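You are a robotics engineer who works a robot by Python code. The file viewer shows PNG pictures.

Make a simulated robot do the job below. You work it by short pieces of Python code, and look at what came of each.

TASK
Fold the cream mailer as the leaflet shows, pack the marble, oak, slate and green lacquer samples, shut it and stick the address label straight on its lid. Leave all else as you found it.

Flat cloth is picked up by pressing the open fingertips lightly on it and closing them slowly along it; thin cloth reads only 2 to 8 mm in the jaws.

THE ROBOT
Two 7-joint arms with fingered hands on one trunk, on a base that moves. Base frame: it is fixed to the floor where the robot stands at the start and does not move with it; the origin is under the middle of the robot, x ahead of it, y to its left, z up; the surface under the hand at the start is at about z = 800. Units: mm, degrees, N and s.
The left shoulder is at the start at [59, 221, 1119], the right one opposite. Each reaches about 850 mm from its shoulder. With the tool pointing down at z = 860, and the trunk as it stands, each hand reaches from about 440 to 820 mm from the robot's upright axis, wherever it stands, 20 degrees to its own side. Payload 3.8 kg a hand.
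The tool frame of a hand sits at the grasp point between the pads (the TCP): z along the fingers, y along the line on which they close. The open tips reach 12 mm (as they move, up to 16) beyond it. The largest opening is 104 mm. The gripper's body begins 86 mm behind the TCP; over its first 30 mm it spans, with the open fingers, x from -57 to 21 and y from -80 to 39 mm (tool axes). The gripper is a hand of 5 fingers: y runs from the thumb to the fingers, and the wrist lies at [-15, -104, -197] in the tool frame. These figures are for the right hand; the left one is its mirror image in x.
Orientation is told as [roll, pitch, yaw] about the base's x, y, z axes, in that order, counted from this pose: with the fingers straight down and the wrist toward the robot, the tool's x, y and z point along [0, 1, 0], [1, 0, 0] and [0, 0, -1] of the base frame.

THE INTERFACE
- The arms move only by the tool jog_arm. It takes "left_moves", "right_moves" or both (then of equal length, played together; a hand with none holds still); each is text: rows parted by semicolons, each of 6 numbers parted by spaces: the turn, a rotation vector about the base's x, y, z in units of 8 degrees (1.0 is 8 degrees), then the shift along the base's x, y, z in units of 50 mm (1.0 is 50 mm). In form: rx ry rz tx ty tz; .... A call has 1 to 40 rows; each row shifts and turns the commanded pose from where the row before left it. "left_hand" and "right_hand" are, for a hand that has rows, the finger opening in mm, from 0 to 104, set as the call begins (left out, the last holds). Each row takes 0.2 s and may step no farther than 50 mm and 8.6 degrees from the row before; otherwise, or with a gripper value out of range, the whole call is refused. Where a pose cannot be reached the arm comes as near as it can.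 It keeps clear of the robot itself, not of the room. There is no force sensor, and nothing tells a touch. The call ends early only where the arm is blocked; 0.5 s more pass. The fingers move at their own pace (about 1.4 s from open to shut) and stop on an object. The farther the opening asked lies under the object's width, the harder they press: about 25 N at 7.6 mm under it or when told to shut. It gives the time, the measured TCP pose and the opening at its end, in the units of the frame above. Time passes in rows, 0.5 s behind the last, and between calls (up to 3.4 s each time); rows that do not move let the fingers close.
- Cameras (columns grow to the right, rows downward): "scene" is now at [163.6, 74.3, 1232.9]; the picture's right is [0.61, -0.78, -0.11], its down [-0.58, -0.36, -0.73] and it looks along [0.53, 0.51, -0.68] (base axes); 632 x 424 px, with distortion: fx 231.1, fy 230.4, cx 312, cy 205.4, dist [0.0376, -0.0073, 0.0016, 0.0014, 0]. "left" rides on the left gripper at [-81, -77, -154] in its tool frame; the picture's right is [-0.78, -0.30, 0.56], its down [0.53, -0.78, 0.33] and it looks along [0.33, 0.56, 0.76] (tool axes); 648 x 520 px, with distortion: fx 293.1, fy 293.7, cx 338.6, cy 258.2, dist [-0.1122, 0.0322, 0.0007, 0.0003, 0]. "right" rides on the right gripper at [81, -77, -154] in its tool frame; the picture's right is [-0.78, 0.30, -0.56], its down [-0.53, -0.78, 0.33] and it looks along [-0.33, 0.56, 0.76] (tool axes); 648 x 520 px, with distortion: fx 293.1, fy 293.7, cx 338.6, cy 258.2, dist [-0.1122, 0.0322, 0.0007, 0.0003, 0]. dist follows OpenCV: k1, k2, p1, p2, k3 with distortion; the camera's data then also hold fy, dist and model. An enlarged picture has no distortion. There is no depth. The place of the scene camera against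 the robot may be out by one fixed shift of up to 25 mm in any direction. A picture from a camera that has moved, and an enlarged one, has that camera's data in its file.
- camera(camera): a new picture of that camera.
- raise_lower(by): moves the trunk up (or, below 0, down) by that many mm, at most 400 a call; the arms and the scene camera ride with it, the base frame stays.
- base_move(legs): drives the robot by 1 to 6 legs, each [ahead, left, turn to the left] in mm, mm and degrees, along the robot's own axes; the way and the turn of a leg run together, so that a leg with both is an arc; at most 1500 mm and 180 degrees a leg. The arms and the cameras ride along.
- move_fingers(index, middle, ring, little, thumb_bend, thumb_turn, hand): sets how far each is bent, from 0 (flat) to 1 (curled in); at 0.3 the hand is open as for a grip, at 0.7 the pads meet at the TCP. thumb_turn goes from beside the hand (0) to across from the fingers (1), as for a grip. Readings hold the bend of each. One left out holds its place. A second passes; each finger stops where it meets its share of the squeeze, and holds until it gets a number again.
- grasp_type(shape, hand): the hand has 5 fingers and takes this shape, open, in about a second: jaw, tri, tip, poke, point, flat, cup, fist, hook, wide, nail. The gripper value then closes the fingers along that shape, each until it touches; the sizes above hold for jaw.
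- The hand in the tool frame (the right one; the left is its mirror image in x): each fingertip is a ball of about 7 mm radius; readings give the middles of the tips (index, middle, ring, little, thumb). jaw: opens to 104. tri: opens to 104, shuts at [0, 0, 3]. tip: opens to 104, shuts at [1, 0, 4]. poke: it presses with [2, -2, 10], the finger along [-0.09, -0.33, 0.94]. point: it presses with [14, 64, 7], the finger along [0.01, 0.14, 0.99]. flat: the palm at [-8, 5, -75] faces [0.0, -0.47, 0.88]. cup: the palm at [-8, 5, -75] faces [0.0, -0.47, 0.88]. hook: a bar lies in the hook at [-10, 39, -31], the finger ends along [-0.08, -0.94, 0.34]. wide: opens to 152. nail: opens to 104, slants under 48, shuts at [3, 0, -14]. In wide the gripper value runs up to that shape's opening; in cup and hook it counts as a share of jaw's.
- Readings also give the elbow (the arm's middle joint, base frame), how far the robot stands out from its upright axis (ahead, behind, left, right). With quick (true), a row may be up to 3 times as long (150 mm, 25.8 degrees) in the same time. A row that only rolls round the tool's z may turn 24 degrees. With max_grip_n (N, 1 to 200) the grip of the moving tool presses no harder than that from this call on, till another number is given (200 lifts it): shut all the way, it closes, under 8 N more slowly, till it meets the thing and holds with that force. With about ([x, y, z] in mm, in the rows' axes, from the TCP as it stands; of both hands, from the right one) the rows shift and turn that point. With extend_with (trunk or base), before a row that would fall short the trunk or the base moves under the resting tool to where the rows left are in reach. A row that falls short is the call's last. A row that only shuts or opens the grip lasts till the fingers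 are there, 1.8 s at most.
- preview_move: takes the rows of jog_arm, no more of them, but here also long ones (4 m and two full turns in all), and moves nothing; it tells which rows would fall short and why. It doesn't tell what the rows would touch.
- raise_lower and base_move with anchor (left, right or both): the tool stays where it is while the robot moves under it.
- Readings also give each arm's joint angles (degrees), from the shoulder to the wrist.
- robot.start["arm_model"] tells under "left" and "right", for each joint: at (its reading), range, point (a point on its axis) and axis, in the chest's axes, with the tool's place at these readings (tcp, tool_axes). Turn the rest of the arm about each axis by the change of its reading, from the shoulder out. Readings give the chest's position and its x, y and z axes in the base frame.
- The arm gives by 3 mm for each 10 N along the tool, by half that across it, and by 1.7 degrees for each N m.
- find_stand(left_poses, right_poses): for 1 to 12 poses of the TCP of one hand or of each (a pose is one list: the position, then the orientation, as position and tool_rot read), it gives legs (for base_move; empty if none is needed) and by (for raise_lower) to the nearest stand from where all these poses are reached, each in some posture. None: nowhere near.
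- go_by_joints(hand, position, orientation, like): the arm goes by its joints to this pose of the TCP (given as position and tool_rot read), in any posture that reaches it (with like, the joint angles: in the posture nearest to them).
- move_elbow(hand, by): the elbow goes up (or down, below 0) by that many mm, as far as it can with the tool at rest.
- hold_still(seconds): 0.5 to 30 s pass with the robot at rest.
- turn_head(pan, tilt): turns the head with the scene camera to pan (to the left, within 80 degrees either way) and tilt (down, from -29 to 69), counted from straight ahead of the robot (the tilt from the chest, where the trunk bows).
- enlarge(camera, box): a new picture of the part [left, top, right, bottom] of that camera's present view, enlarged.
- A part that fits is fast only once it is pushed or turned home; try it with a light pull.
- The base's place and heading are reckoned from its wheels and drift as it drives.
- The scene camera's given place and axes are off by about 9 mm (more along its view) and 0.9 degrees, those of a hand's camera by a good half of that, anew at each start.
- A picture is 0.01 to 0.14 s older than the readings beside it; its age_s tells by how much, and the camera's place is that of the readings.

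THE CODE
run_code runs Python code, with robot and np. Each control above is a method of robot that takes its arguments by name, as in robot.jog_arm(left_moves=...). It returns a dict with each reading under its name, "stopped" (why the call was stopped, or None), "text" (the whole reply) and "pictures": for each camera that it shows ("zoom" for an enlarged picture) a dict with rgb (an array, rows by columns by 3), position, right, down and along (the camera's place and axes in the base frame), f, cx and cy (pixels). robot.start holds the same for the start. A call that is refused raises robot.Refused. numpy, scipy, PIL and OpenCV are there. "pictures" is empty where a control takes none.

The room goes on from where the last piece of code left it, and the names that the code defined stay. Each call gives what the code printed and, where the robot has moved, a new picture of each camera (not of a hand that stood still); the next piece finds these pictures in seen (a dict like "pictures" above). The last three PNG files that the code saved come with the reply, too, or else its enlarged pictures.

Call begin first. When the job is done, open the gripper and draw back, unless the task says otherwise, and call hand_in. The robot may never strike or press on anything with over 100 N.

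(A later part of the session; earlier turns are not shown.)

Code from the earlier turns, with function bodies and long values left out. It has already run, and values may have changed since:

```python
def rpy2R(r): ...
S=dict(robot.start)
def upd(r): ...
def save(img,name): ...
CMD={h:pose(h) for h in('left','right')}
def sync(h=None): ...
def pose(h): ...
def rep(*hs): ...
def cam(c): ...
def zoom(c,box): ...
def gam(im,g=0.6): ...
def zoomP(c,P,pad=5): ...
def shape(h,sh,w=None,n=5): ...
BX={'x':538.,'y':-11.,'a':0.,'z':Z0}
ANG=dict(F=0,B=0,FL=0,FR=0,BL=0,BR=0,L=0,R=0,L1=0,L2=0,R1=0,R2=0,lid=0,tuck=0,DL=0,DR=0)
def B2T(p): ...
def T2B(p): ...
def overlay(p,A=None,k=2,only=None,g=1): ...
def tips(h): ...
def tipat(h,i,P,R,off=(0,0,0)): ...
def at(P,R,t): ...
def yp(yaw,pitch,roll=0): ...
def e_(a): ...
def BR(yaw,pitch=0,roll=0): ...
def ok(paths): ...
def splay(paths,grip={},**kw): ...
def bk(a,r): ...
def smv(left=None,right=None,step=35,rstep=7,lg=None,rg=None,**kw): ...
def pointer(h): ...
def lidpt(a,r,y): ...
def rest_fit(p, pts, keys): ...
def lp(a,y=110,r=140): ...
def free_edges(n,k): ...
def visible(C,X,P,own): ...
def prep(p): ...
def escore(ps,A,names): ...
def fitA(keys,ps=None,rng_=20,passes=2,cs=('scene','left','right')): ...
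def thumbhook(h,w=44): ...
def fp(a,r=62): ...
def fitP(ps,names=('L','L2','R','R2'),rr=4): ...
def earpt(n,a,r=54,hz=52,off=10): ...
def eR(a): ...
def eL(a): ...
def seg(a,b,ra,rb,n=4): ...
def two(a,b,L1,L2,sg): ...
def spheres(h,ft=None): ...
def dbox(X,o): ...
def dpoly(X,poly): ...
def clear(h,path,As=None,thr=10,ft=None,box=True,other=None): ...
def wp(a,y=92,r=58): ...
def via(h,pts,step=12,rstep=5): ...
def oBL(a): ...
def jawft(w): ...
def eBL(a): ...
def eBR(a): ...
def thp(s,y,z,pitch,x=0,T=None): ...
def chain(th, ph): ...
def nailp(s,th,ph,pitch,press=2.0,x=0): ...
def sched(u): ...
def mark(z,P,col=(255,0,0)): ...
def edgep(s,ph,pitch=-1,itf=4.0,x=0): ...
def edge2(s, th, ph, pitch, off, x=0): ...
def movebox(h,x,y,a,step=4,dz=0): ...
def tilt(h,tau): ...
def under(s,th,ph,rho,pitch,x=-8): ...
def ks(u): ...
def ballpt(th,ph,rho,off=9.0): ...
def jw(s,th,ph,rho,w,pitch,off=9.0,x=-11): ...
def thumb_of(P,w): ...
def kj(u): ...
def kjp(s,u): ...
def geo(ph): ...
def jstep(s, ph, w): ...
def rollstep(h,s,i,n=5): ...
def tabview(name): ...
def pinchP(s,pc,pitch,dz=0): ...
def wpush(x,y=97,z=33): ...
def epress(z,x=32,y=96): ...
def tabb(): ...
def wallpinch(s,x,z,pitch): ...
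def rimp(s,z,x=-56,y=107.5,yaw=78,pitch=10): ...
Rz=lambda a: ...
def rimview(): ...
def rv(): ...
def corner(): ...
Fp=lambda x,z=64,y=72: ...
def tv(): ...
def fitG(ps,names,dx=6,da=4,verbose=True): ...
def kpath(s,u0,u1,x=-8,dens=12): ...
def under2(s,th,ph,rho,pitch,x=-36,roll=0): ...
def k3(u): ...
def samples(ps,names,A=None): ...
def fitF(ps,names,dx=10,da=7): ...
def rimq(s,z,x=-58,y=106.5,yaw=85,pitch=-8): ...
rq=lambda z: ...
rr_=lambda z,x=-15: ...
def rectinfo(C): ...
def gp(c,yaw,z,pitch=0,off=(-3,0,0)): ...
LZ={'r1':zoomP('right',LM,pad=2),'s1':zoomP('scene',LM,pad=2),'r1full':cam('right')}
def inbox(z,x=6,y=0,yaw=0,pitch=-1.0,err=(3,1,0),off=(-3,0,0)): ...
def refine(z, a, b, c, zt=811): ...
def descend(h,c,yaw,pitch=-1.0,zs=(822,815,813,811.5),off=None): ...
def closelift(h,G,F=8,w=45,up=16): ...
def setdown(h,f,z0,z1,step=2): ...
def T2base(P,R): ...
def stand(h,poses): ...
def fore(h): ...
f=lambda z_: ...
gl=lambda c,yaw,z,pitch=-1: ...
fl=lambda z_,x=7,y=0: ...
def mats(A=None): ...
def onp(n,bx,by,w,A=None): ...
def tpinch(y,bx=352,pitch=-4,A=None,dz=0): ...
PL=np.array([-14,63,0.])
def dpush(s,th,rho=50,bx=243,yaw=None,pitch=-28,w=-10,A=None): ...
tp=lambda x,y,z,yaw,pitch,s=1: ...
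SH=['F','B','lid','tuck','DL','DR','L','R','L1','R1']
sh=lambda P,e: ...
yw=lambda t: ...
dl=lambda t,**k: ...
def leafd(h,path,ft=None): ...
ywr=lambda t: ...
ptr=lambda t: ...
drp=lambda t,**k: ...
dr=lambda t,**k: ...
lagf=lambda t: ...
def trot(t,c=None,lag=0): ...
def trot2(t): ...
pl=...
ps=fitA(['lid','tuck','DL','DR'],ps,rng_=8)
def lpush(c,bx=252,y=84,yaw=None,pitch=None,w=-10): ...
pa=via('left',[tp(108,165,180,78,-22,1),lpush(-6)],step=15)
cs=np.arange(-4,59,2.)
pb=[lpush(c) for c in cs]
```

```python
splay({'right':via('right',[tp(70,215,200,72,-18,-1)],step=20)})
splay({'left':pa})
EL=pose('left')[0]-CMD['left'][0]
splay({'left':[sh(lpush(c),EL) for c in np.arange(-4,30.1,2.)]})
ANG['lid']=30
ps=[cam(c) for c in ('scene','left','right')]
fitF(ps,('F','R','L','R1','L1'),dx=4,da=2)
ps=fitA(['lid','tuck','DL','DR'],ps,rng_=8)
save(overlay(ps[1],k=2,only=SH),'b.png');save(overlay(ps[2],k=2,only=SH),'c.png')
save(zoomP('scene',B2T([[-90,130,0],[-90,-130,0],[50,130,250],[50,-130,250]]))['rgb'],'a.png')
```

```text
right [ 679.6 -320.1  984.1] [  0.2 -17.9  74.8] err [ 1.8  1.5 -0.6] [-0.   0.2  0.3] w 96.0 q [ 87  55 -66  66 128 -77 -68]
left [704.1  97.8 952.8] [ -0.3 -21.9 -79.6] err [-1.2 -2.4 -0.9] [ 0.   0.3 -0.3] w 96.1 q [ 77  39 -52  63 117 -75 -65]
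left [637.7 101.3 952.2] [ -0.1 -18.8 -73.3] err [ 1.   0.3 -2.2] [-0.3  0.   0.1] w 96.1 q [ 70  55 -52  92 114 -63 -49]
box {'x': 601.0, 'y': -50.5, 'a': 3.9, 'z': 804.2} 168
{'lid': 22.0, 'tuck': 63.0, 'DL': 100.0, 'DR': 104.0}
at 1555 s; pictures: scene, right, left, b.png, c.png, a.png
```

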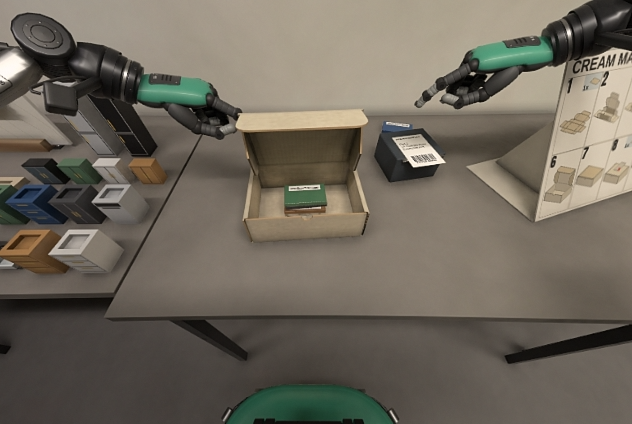

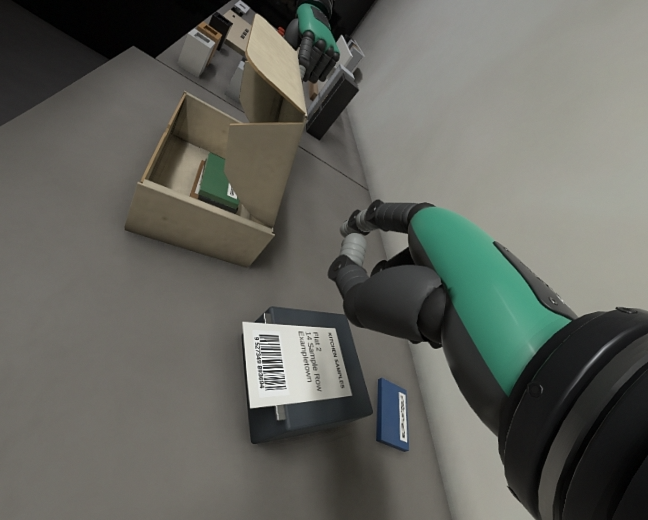

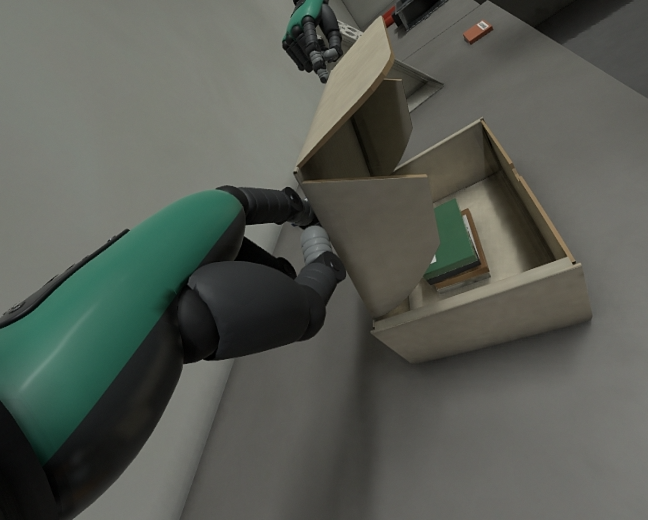

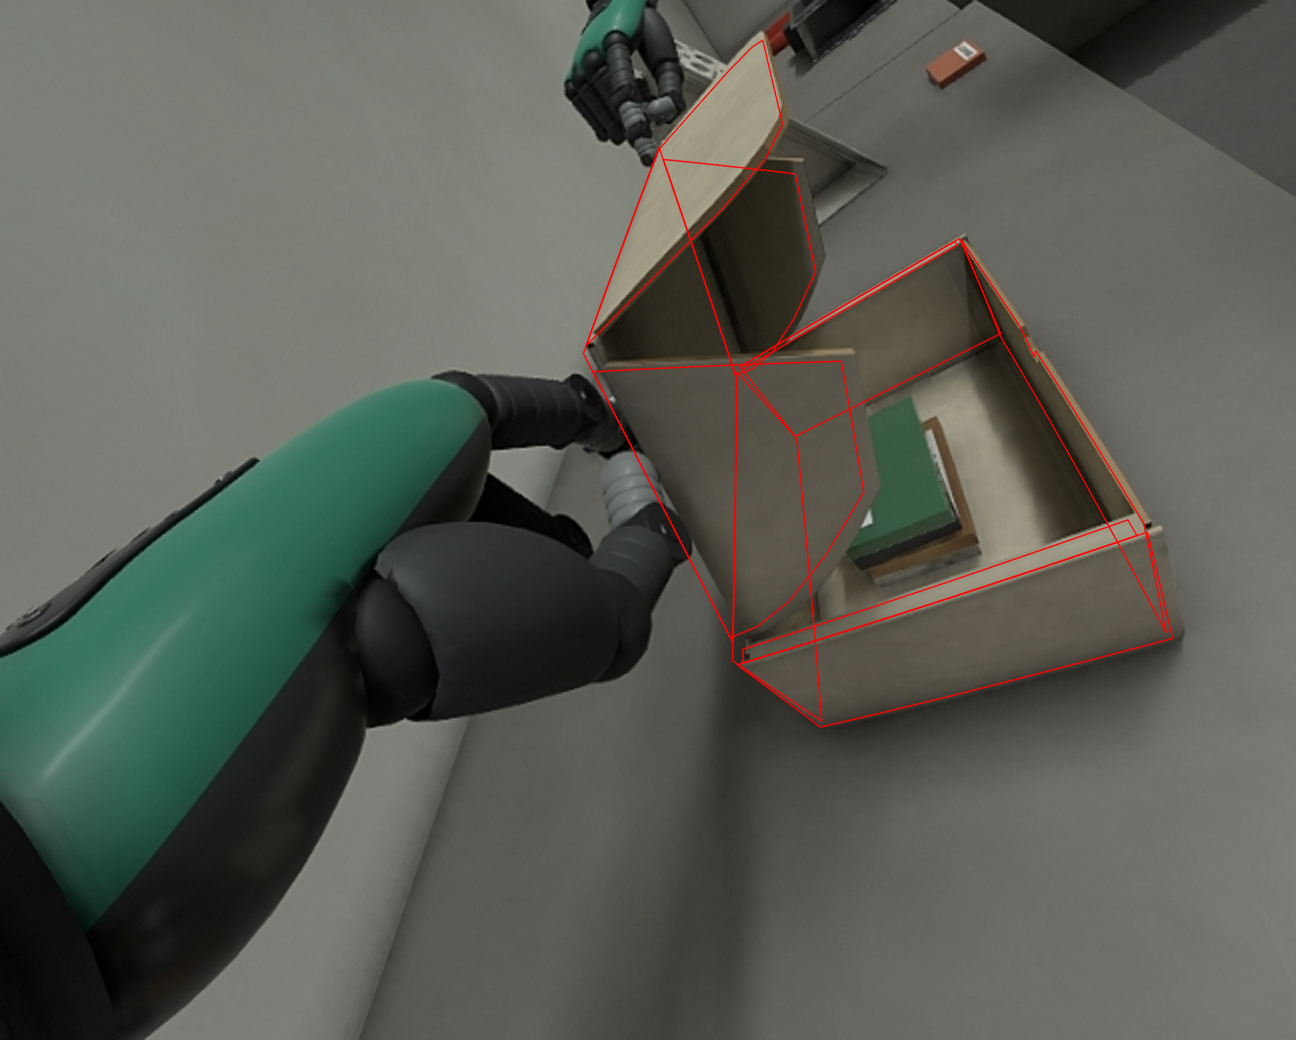

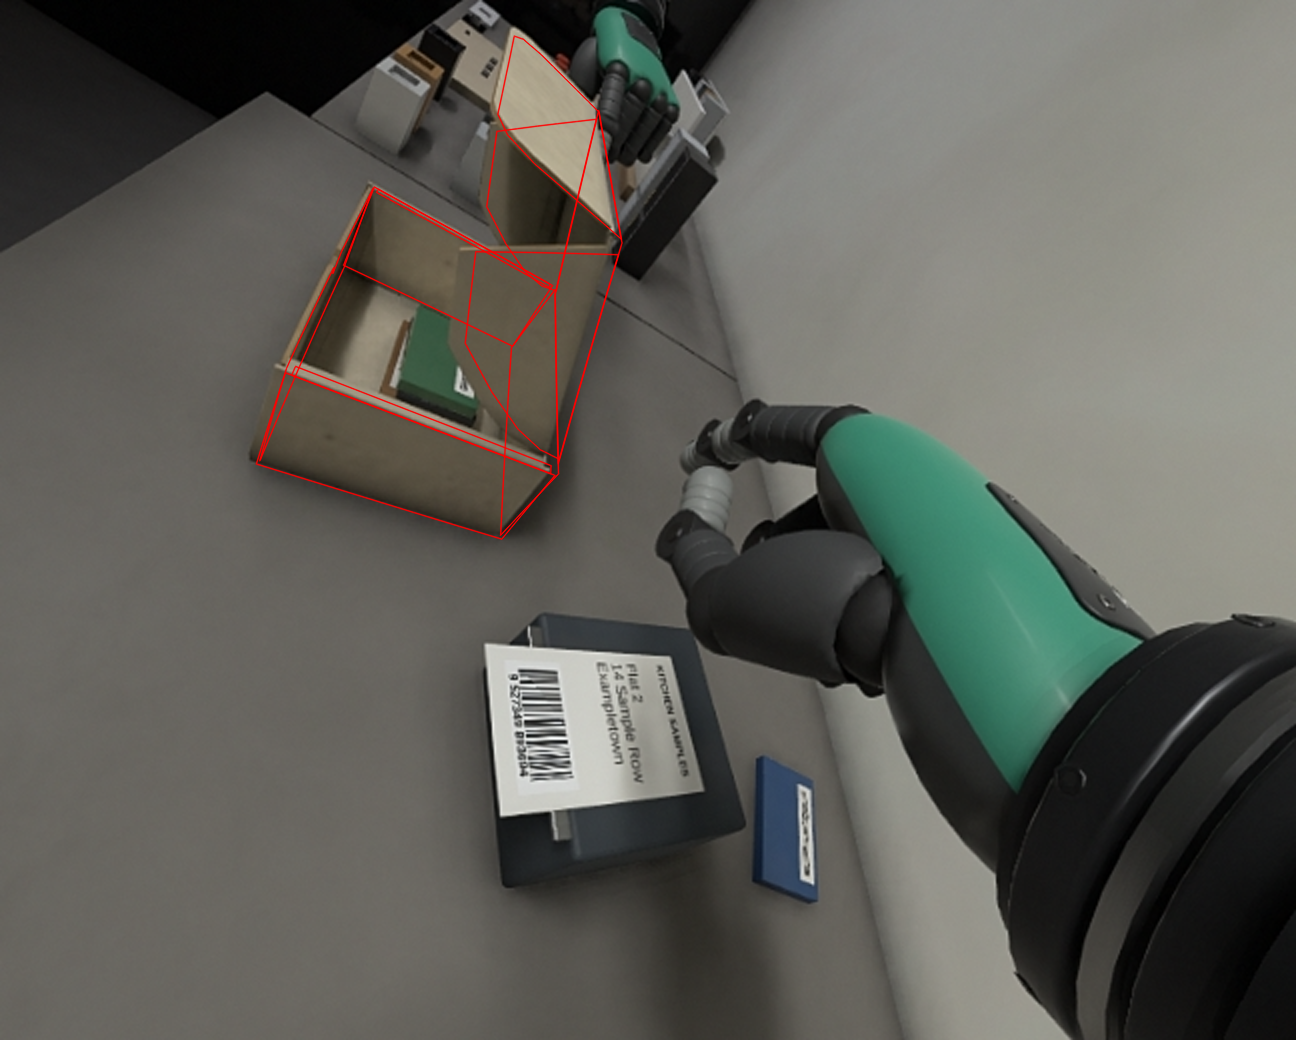

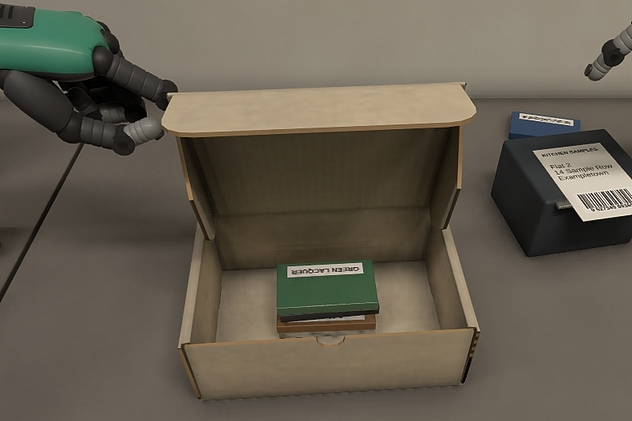

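```python
LZ['r4']=zoom('right',[230,295,385,450])
def fitBL(ps,Bs,tot):
    ps=[prep(p) for p in ps];best=None
    for b in Bs:
        for s in tot:
            A={'B':b,'lid':s-b};sc=escore(ps,A,['lid','DL','DR','tuck'])
            if best is None or sc>best[0]: best=(sc,A)
    ANG.update(best[1]);print(best)
BX.update(x=599.5,y=-49,a=3.3);ANG.update(DL=97,DR=97,tuck=65)
fitBL(ps,np.arange(86,96,1.),np.arange(105,120,1.))
ps=fitA(['tuck','DL','DR'],ps,rng_=6)
save(overlay(ps[1],k=2,only=SH),'b.png')
```

```text
(np.float64(276.7057649011093), {'B': np.float64(94.0), 'lid': np.float64(12.0)})
{'tuck': 65.0, 'DL': 99.0, 'DR': 98.0}
at 1555 s; pictures: b.png
```

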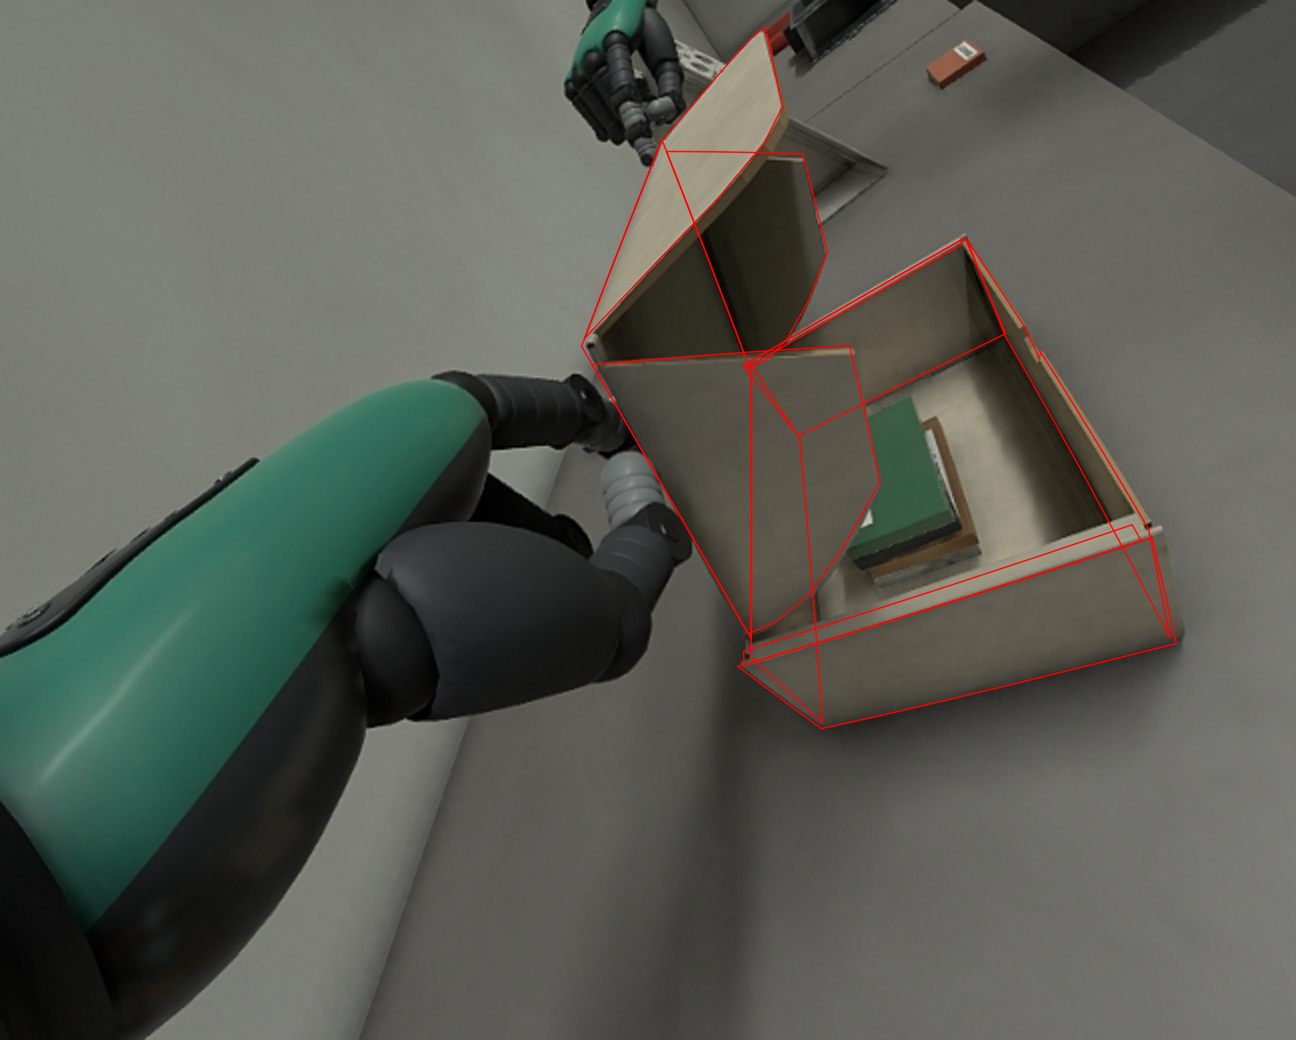

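```python
def inp(n,P): return (np.linalg.inv(mats()[n])@np.r_[T2B(P),1])[:3]
print(inp('lid',tips('left')[0]), S['left_fingertips'][0])
z=zoomP('right',B2T([onp('lid',250,84,0),onp('lid',300,101,0),onp('lid',220,101,-40)]),pad=20);save(gam(z['rgb'],1.3),'a.png')
z=zoomP('left',B2T([onp('lid',250,84,0),onp('lid',290,101,0),onp('lid',220,101,-30)]),pad=20);save(gam(z['rgb'],1.5),'b.png')
```

```text
[247.5  86.9  -2.6] [-14.4, 62.6, -0.1]
at 1555 s; pictures: a.png, b.png
```

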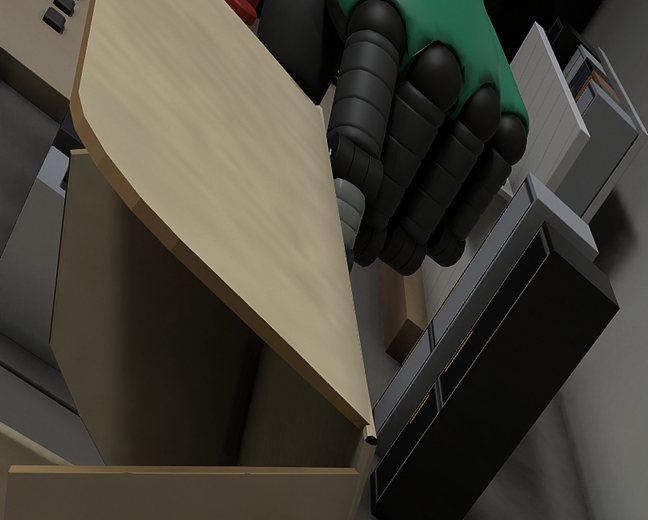

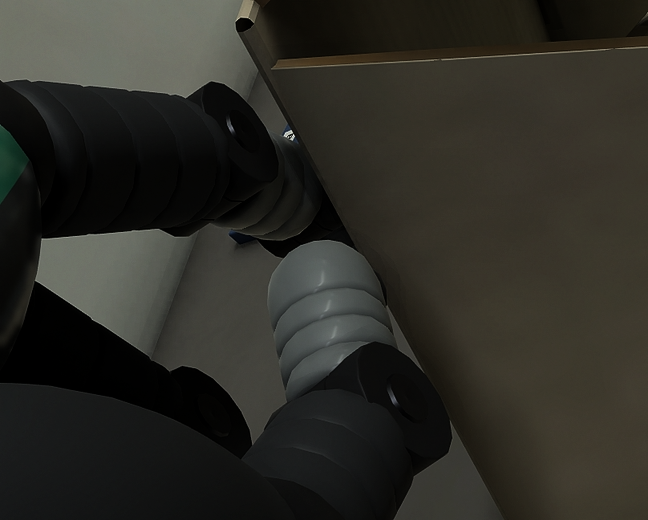

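```python
ANG['B']=93;ANG['lid']=13
lp2=lambda c: sh(lpush(c,bx=248,y=84,yaw=np.interp(c,[13,50],[76,70]),pitch=np.interp(c,[13,50],[-18.5,-15]),w=-4),EL)
splay({'left':[lp2(c) for c in np.arange(15,47.1,2.)]})
ANG['lid']=47
ps=[cam(c) for c in ('scene','left','right')]
fitF(ps,('F','R','L','R1','L1'),dx=4,da=2)
fitBL(ps,np.arange(86,96,1.),np.arange(130,148,1.))
ps=fitA(['tuck','DL','DR'],ps,rng_=6)
print(inp('lid',tips('left')[0]))
save(overlay(ps[1],k=2,only=SH),'b.png');save(overlay(ps[2],k=2,only=SH),'c.png')
save(zoomP('scene',B2T([[-90,130,0],[-90,-130,0],[50,130,200],[50,-130,200]]))['rgb'],'a.png')
```

```text
left [585.2  97.3 928.9] [  0.  -15.5 -67.2] err [ 0.4 -1.4  0.5] [-0.2 -0.1 -0. ] w 0.2 q [ 65  66 -54 109 107 -53 -37]
box {'x': 597.5, 'y': -50.5, 'a': 4.3, 'z': 804.2} 138
(np.float64(231.07331480240947), {'B': np.float64(93.0), 'lid': np.float64(44.0)})
{'tuck': 64.0, 'DL': 95.0, 'DR': 106.0}
[245.1  87.1  -3.7]
at 1559 s; pictures: scene, left, b.png, c.png, a.png
```

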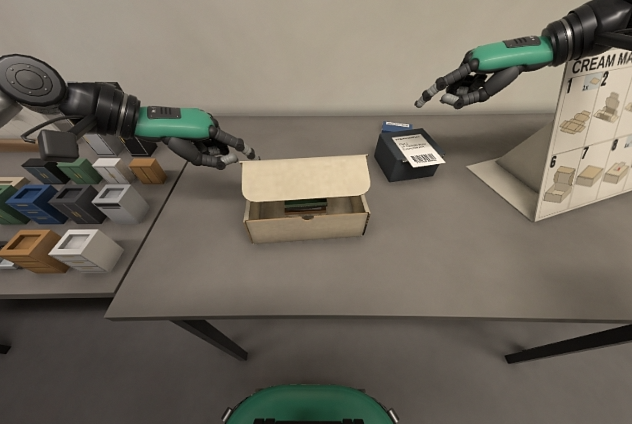

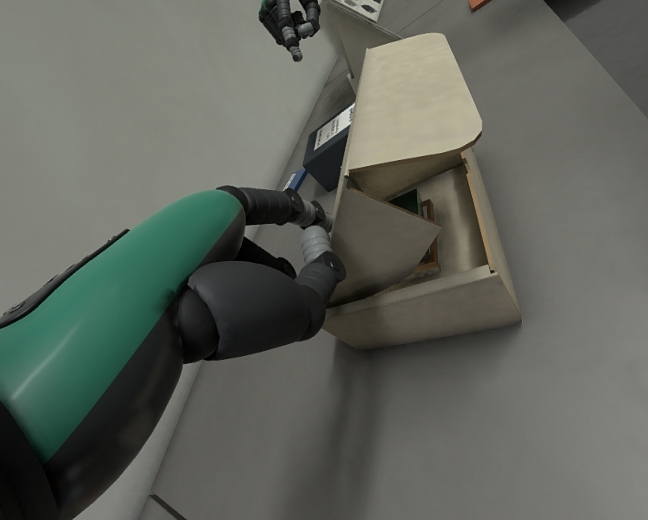

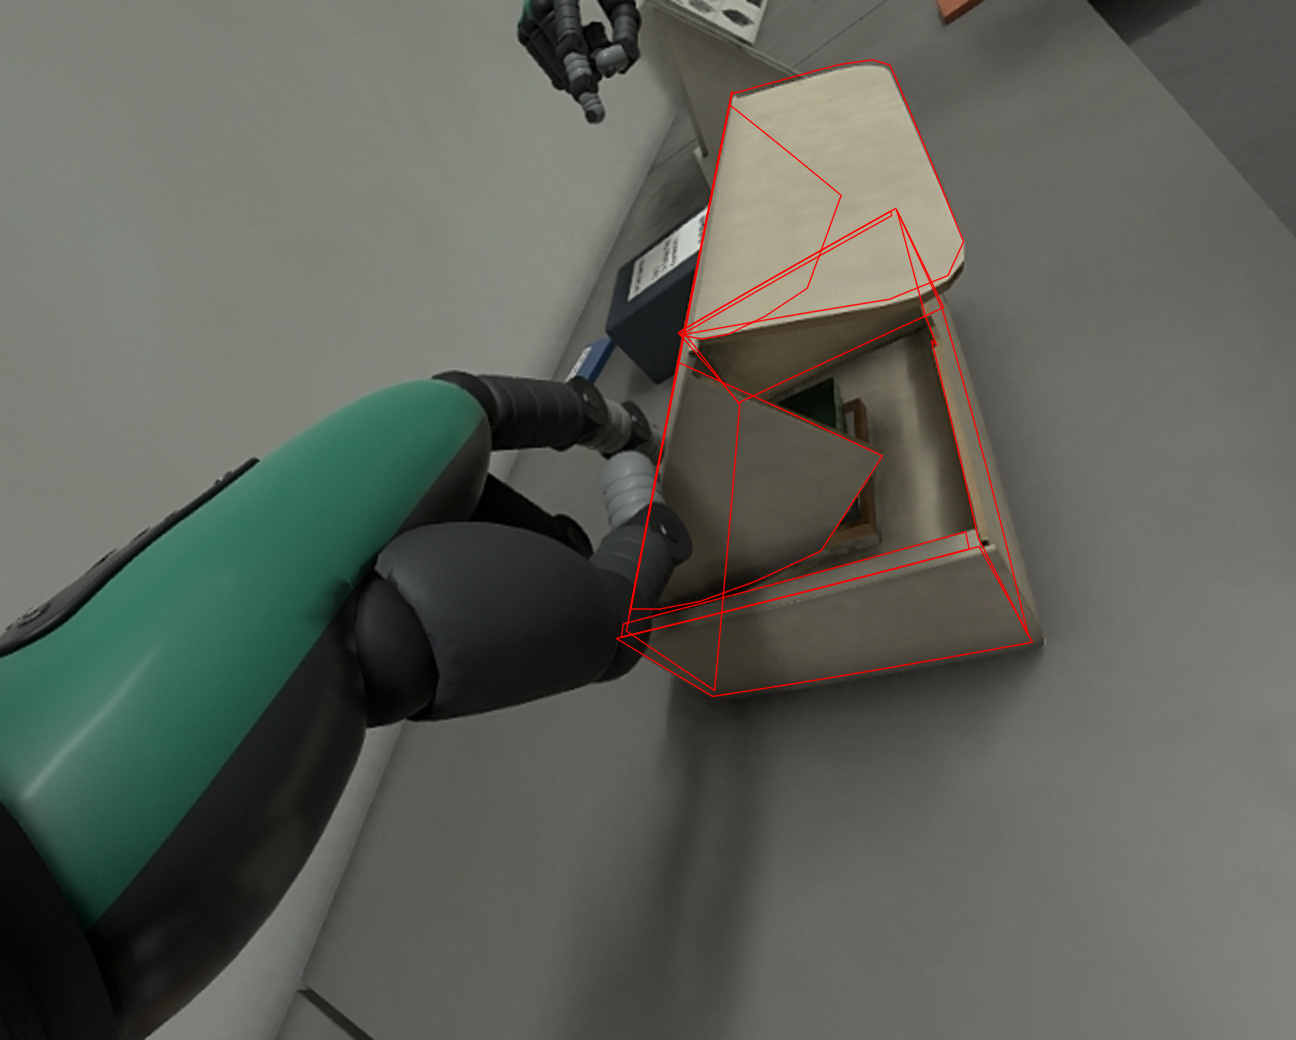

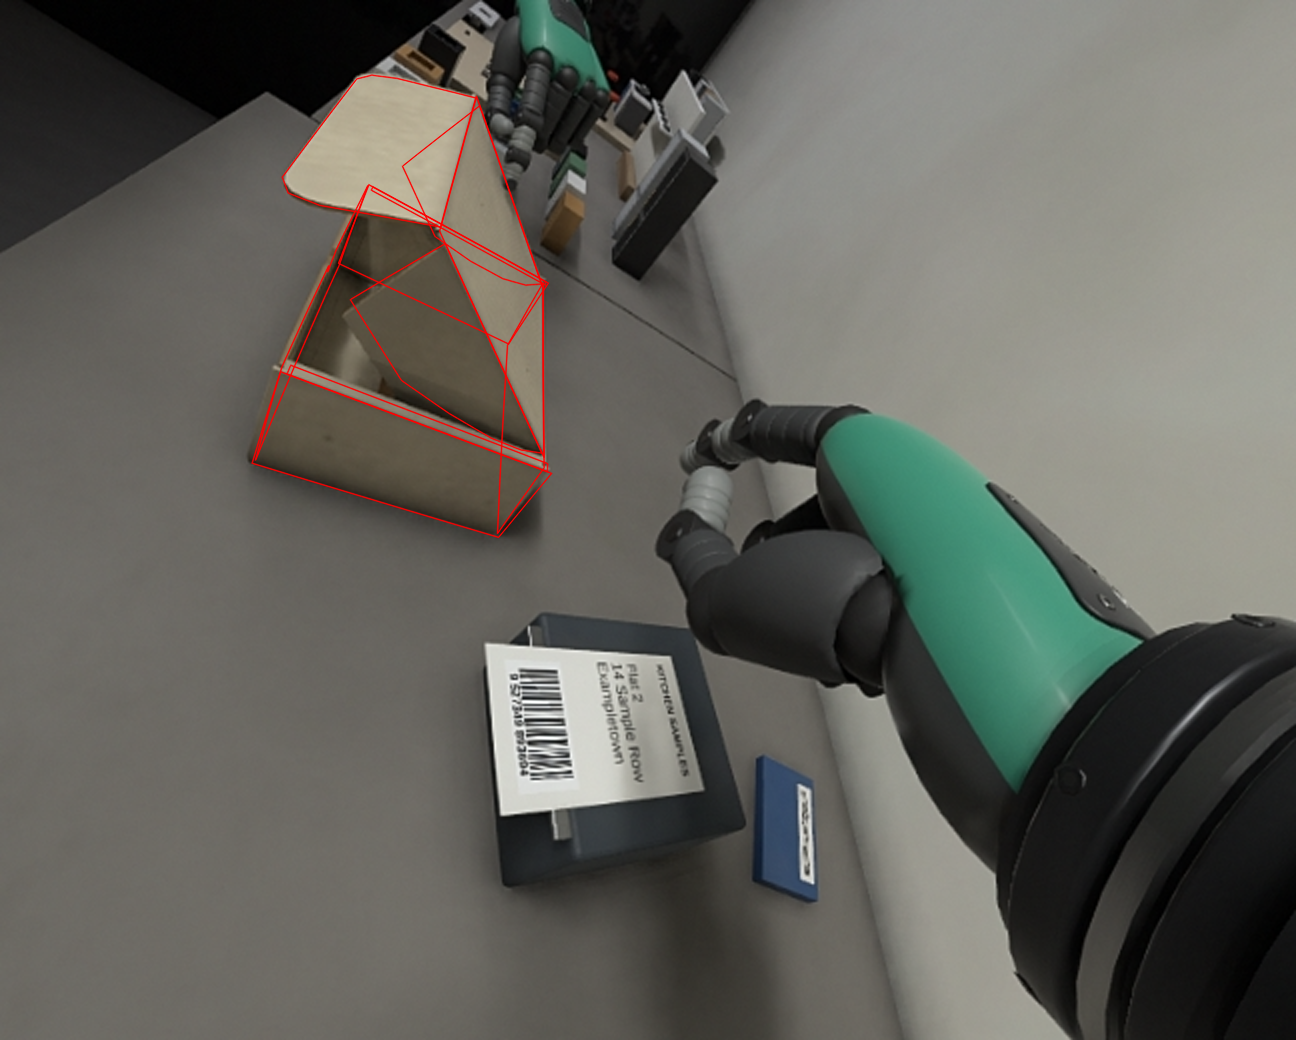

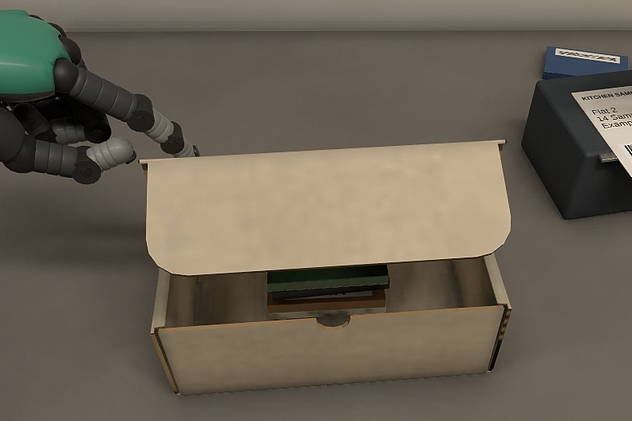

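```python
from scipy.optimize import brentq
ANG.update(DL=97,DR=98)
BX.update(x=597.5,y=-49.5,a=4.0)
def corner(Stot,t,rho=36,y=25,w=54,B=None,gt=0,gf=0):
    B=ANG['B'] if B is None else B
    A={'B':B,'lid':Stot-B,'tuck':t}
    th=onp('tuck',300+rho,y,-7.5-gt,A);ch=w+14.5
    f=lambda l: np.linalg.norm(onp('lid',300-l,y,-7.5-gf,A)-th)-ch
    l=brentq(f,0,100);fi=onp('lid',300-l,y,-7.5-gf,A)
    d=fi-th;pitch=-np.degrees(np.arctan2(d[2],d[0]))
    corner.info=(round(l),round(pitch,1),th.round(),fi.round())
    return at(B2T((fi+th)/2),BR(0,pitch),[0,0,3.0])
for Sx,t,rho in((137,64,34),(142,80,35),(146,95,36),(147,106,36),(155,106,36),(163,104,34),(166,103,32)):
    corner(Sx,t,rho);print(Sx,t,corner.info,onp('tuck',368,0,0,{'lid':Sx-ANG['B'],'tuck':t}).round(1))
P0=corner(137,64,34,gt=4,gf=3)
pr=via('right',[(B2T([20,-170,260]),BR(45,-12)),(P0[0]+[0,-40,60],BR(10,0)),(P0[0]+[0,0,35],P0[1])],step=25,rstep=6)
clear('right',pr,thr=25);ok({'right':pr+[P0]})
```

```text
137 64 (37, np.float64(12.5), array([-72.,  25., 171.]), array([ -5.,  25., 156.])) [-101.1    0.   151.8]
142 80 (42, np.float64(1.6), array([-77.,  25., 148.]), array([ -9.,  25., 147.])) [-96.6   0.  120.7]
146 95 (48, np.float64(-6.0), array([-76.,  25., 130.]), array([ -8.,  25., 137.])) [-85.2   0.   98.3]
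147 106 (55, np.float64(-7.2), array([-71.,  25., 123.]), array([ -3.,  25., 132.])) [-73.6   0.   90.6]
155 106 (55, np.float64(-15.2), array([-77.,  25., 103.]), array([-11.,  25., 121.])) [-74.5   0.   70.1]
163 104 (55, np.float64(-21.1), array([-81.,  25.,  84.]), array([-17.,  25., 109.])) [-74.9   0.   49.8]
166 103 (55, np.float64(-22.1), array([-81.,  25.,  78.]), array([-18.,  25., 104.])) [-74.6   0.   42.2]
clear right {}
at 1559 s; pictures: scene
```

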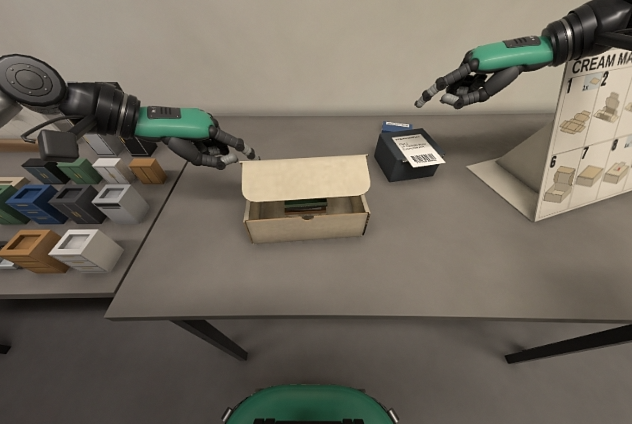

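```python
splay({'right':pr[:len(pr)//2]});shape('right','jaw',54)
clear('right',pr[len(pr)//2:],thr=20)
splay({'right':pr[len(pr)//2:]})
ER=pose('right')[0]-CMD['right'][0]
print(np.array(S['right_fingertips']))
splay({'right':via('right',[sh(P0,ER)],step=7)})
print([inp('lid',q).round(1) for q in tips('right')[:4]],inp('tuck',tips('right')[4]).round(1))
ps=[cam(c) for c in ('scene','left','right')]
save(overlay(ps[1],k=2,only=SH),'b.png');save(overlay(ps[2],k=2,only=SH),'c.png')
```

```text
right [ 608.6 -172.6 1054.5] [ 0.8 -8.4 38.9] err [ 0.1  2.1 -1.4] [-0.1  0.2  0. ] w 96.0 q [105  59 -77 112  87 -61  18]
clear right {}
right [ 558.4  -25.7 1009.9] [ 0.  11.4  3.9] err [ 1.9  1.6 -0.3] [-0.   0.1 -0.1] w 54.2 q [112  23 -86 102  78 -90  75]
[[  6.2  33.8   3.9]
 [-11.   33.7   4.1]
 [-26.6  34.7  -0.3]
 [-42.7  36.8 -11.4]
 [  0.5 -34.4   2.3]]
right [556.4 -27.3 975.5] [ 0.1 11.3  4. ] err [1.7 1.6 0. ] [ 0.1  0.  -0. ] w 54.2 q [109  24 -88 104  74 -87  77]
[array([267.2,  31.2,  -9.6]), array([267.2,  14. ,  -9.4]), array([268.6,  -1.6, -13.6]), array([272.7, -17.7, -24.1])] [333.8  25.5 -12.5]
at 1568 s; pictures: scene, right, left, b.png, c.png
```

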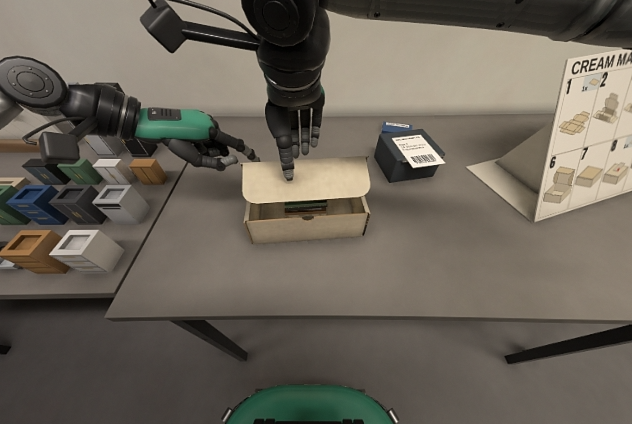

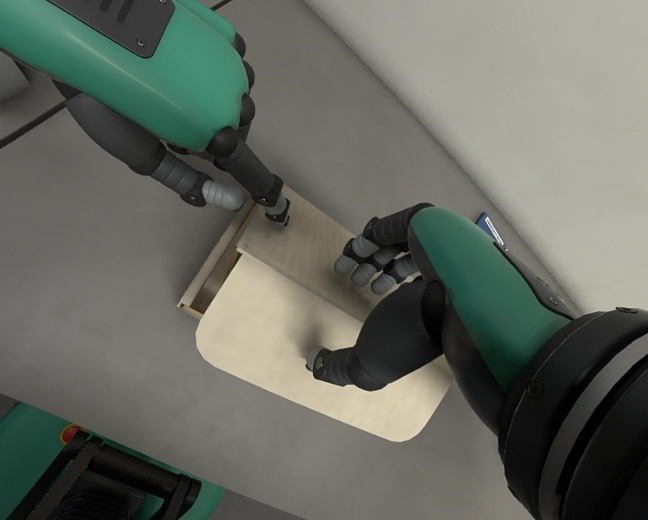

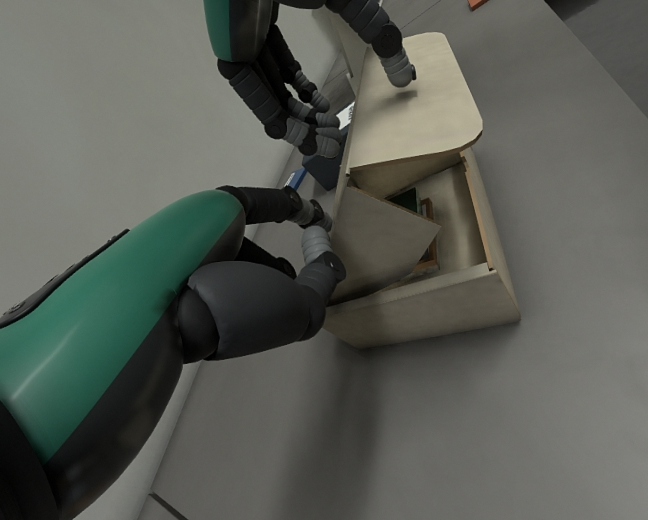

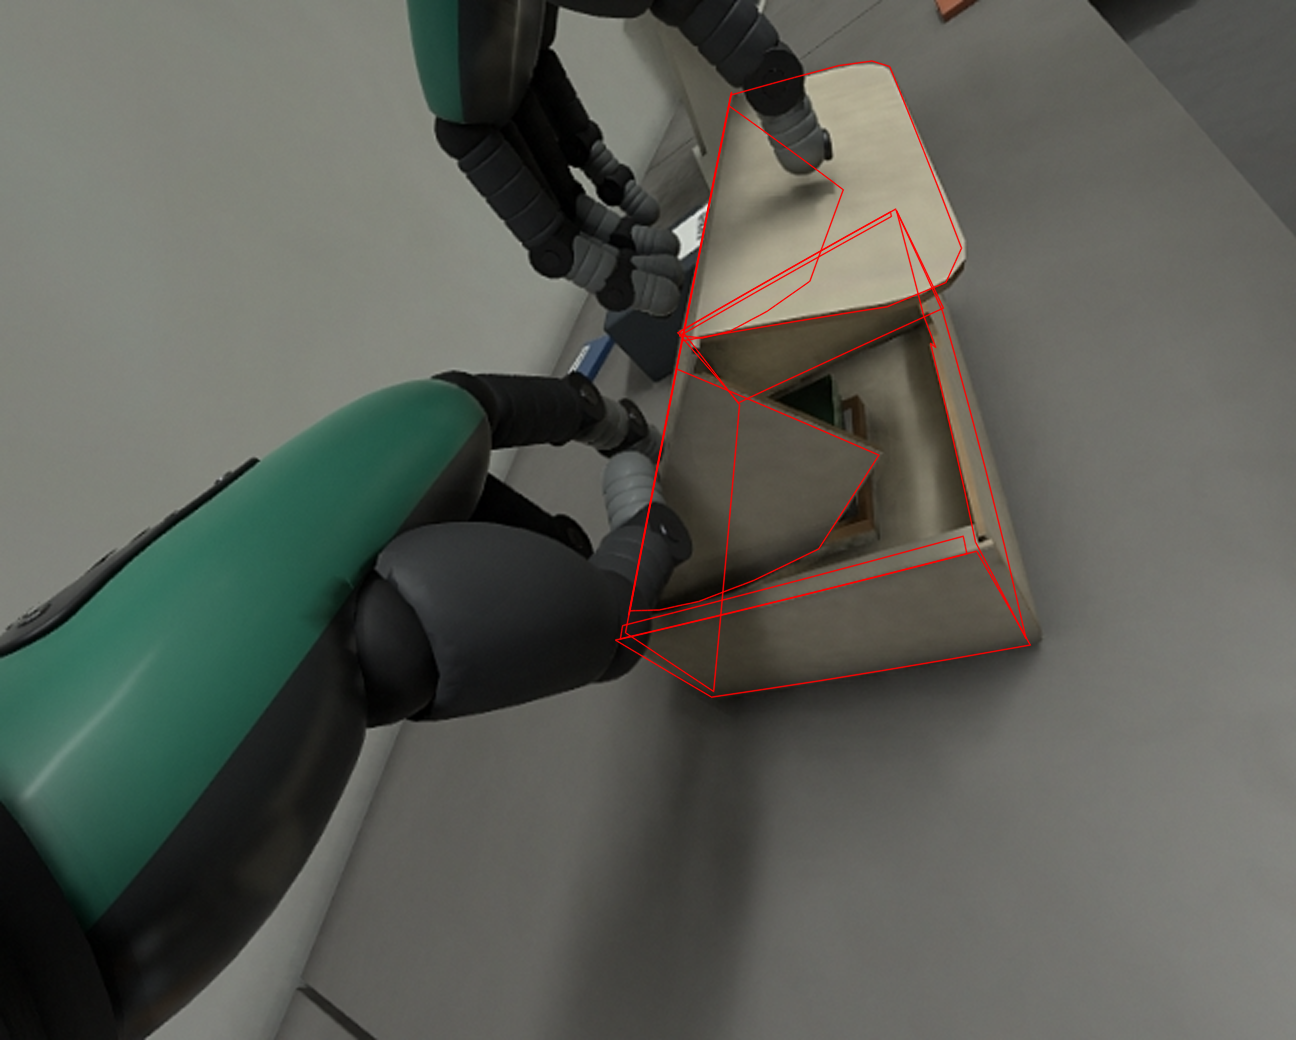

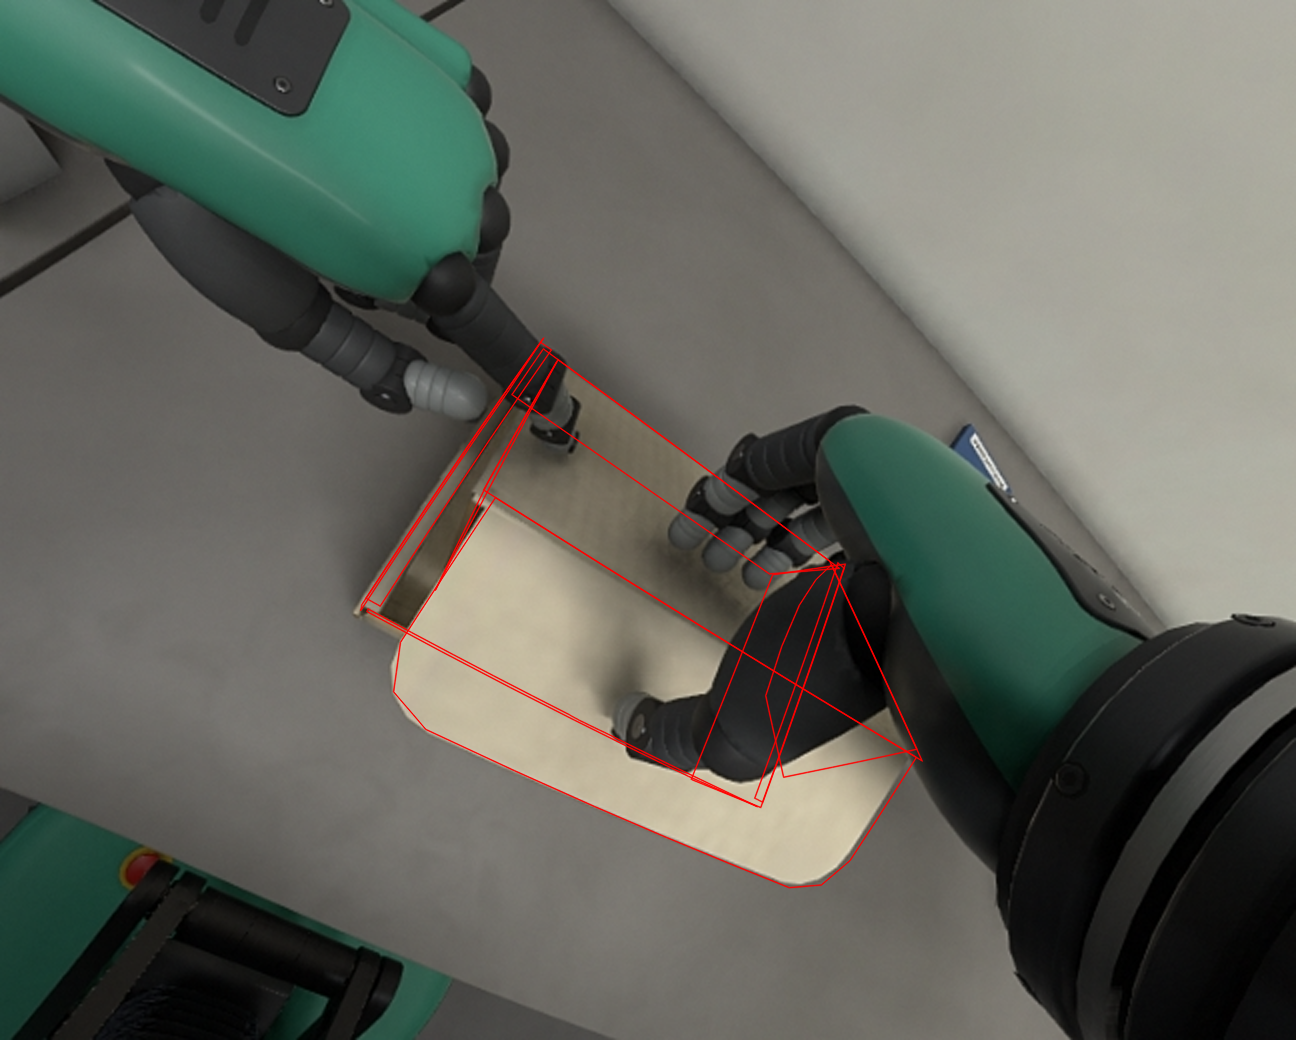

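```python
splay({'right':via('right',[sh(corner(141,66,34),ER)],step=3)})
ANG.update(lid=141-93,tuck=66)
an=lambda x,y,z,yaw=84,pitch=-14: tp(x,y,z,yaw,pitch,1)
pl=via('left',[tp(12,90,165,72,-15,1),tp(70,95,130,80,-14,1),an(98,85,95),an(98,72,48)],step=14)
clear('left',pl,thr=20);clear('left',[an(88,72,48)],thr=20)
ok({'left':pl+[an(88,72,48)]})
splay({'left':pl});fore('left')
ps=[cam(c) for c in ('scene','left','right')]
fitF(ps,('F','R','L','R1','L1'),dx=4,da=2)
fitBL(ps,np.arange(86,96,1.),np.arange(134,148,1.))
ps=fitA(['tuck'],ps,rng_=6)
print(T2B(tips('left')[0]))
save(overlay(ps[1],k=2,only=SH),'b.png');save(overlay(ps[2],k=2,only=SH),'c.png')
```

```text
right [551.1 -25.6 963.2] [0.1 7.7 4. ] err [0.9 3.7 0.9] [ 0.1 -0.1 -0. ] w 54.5 q [108  25 -90 109  70 -86  81]
clear left {'thumb/L': (4, 15), 'thumb/L1': (7, 14), 'thumb/L2': (7, 15), 'thumb/B': (8, 15), 'thumb/BL': (8, 15), 'index/lid': (12, 0), 'thumb/lid': (12, 14), 'thumb/DL': (15, 14), 'index/DL': (16, 0), 'index/B': (16, 15)}
clear left {'thumb/L': (-5, 0), 'thumb/B': (-2, 0), 'thumb/BL': (-2, 0), 'thumb/L2': (-2, 0), 'thumb/L1': (1, 0), 'thumb/lid': (5, 0), 'index/B': (6, 0), 'index/lid': (8, 0), 'thumb/DL': (8, 0), 'index/DL': (17, 0), 'index/L1': (18, 0), 'index/L2': (18, 0), 'index/L': (19, 0)}
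left [694.6  91.5 836.5] [  0.1 -13.9 -80.2] err [ 1.2 -0.3 -0.4] [ 0.1 -0.1 -0.2] w 0.0 q [ 70  37 -57  63 110 -69 -70]
elbow [ 364.  325. 1011.] wrist [ 684.  240. 1003.] {'lid': 215, 'tuck': 226, 'DL': 215, 'DR': 400}
box {'x': 596.5, 'y': -51.5, 'a': 4.2, 'z': 804.2} 100
(np.float64(105.64998975552945), {'B': np.float64(92.0), 'lid': np.float64(49.0)})
{'tuck': 65.0}
[100.9  72.7  46.7]
at 1573 s; pictures: scene, right, left, b.png, c.png
```

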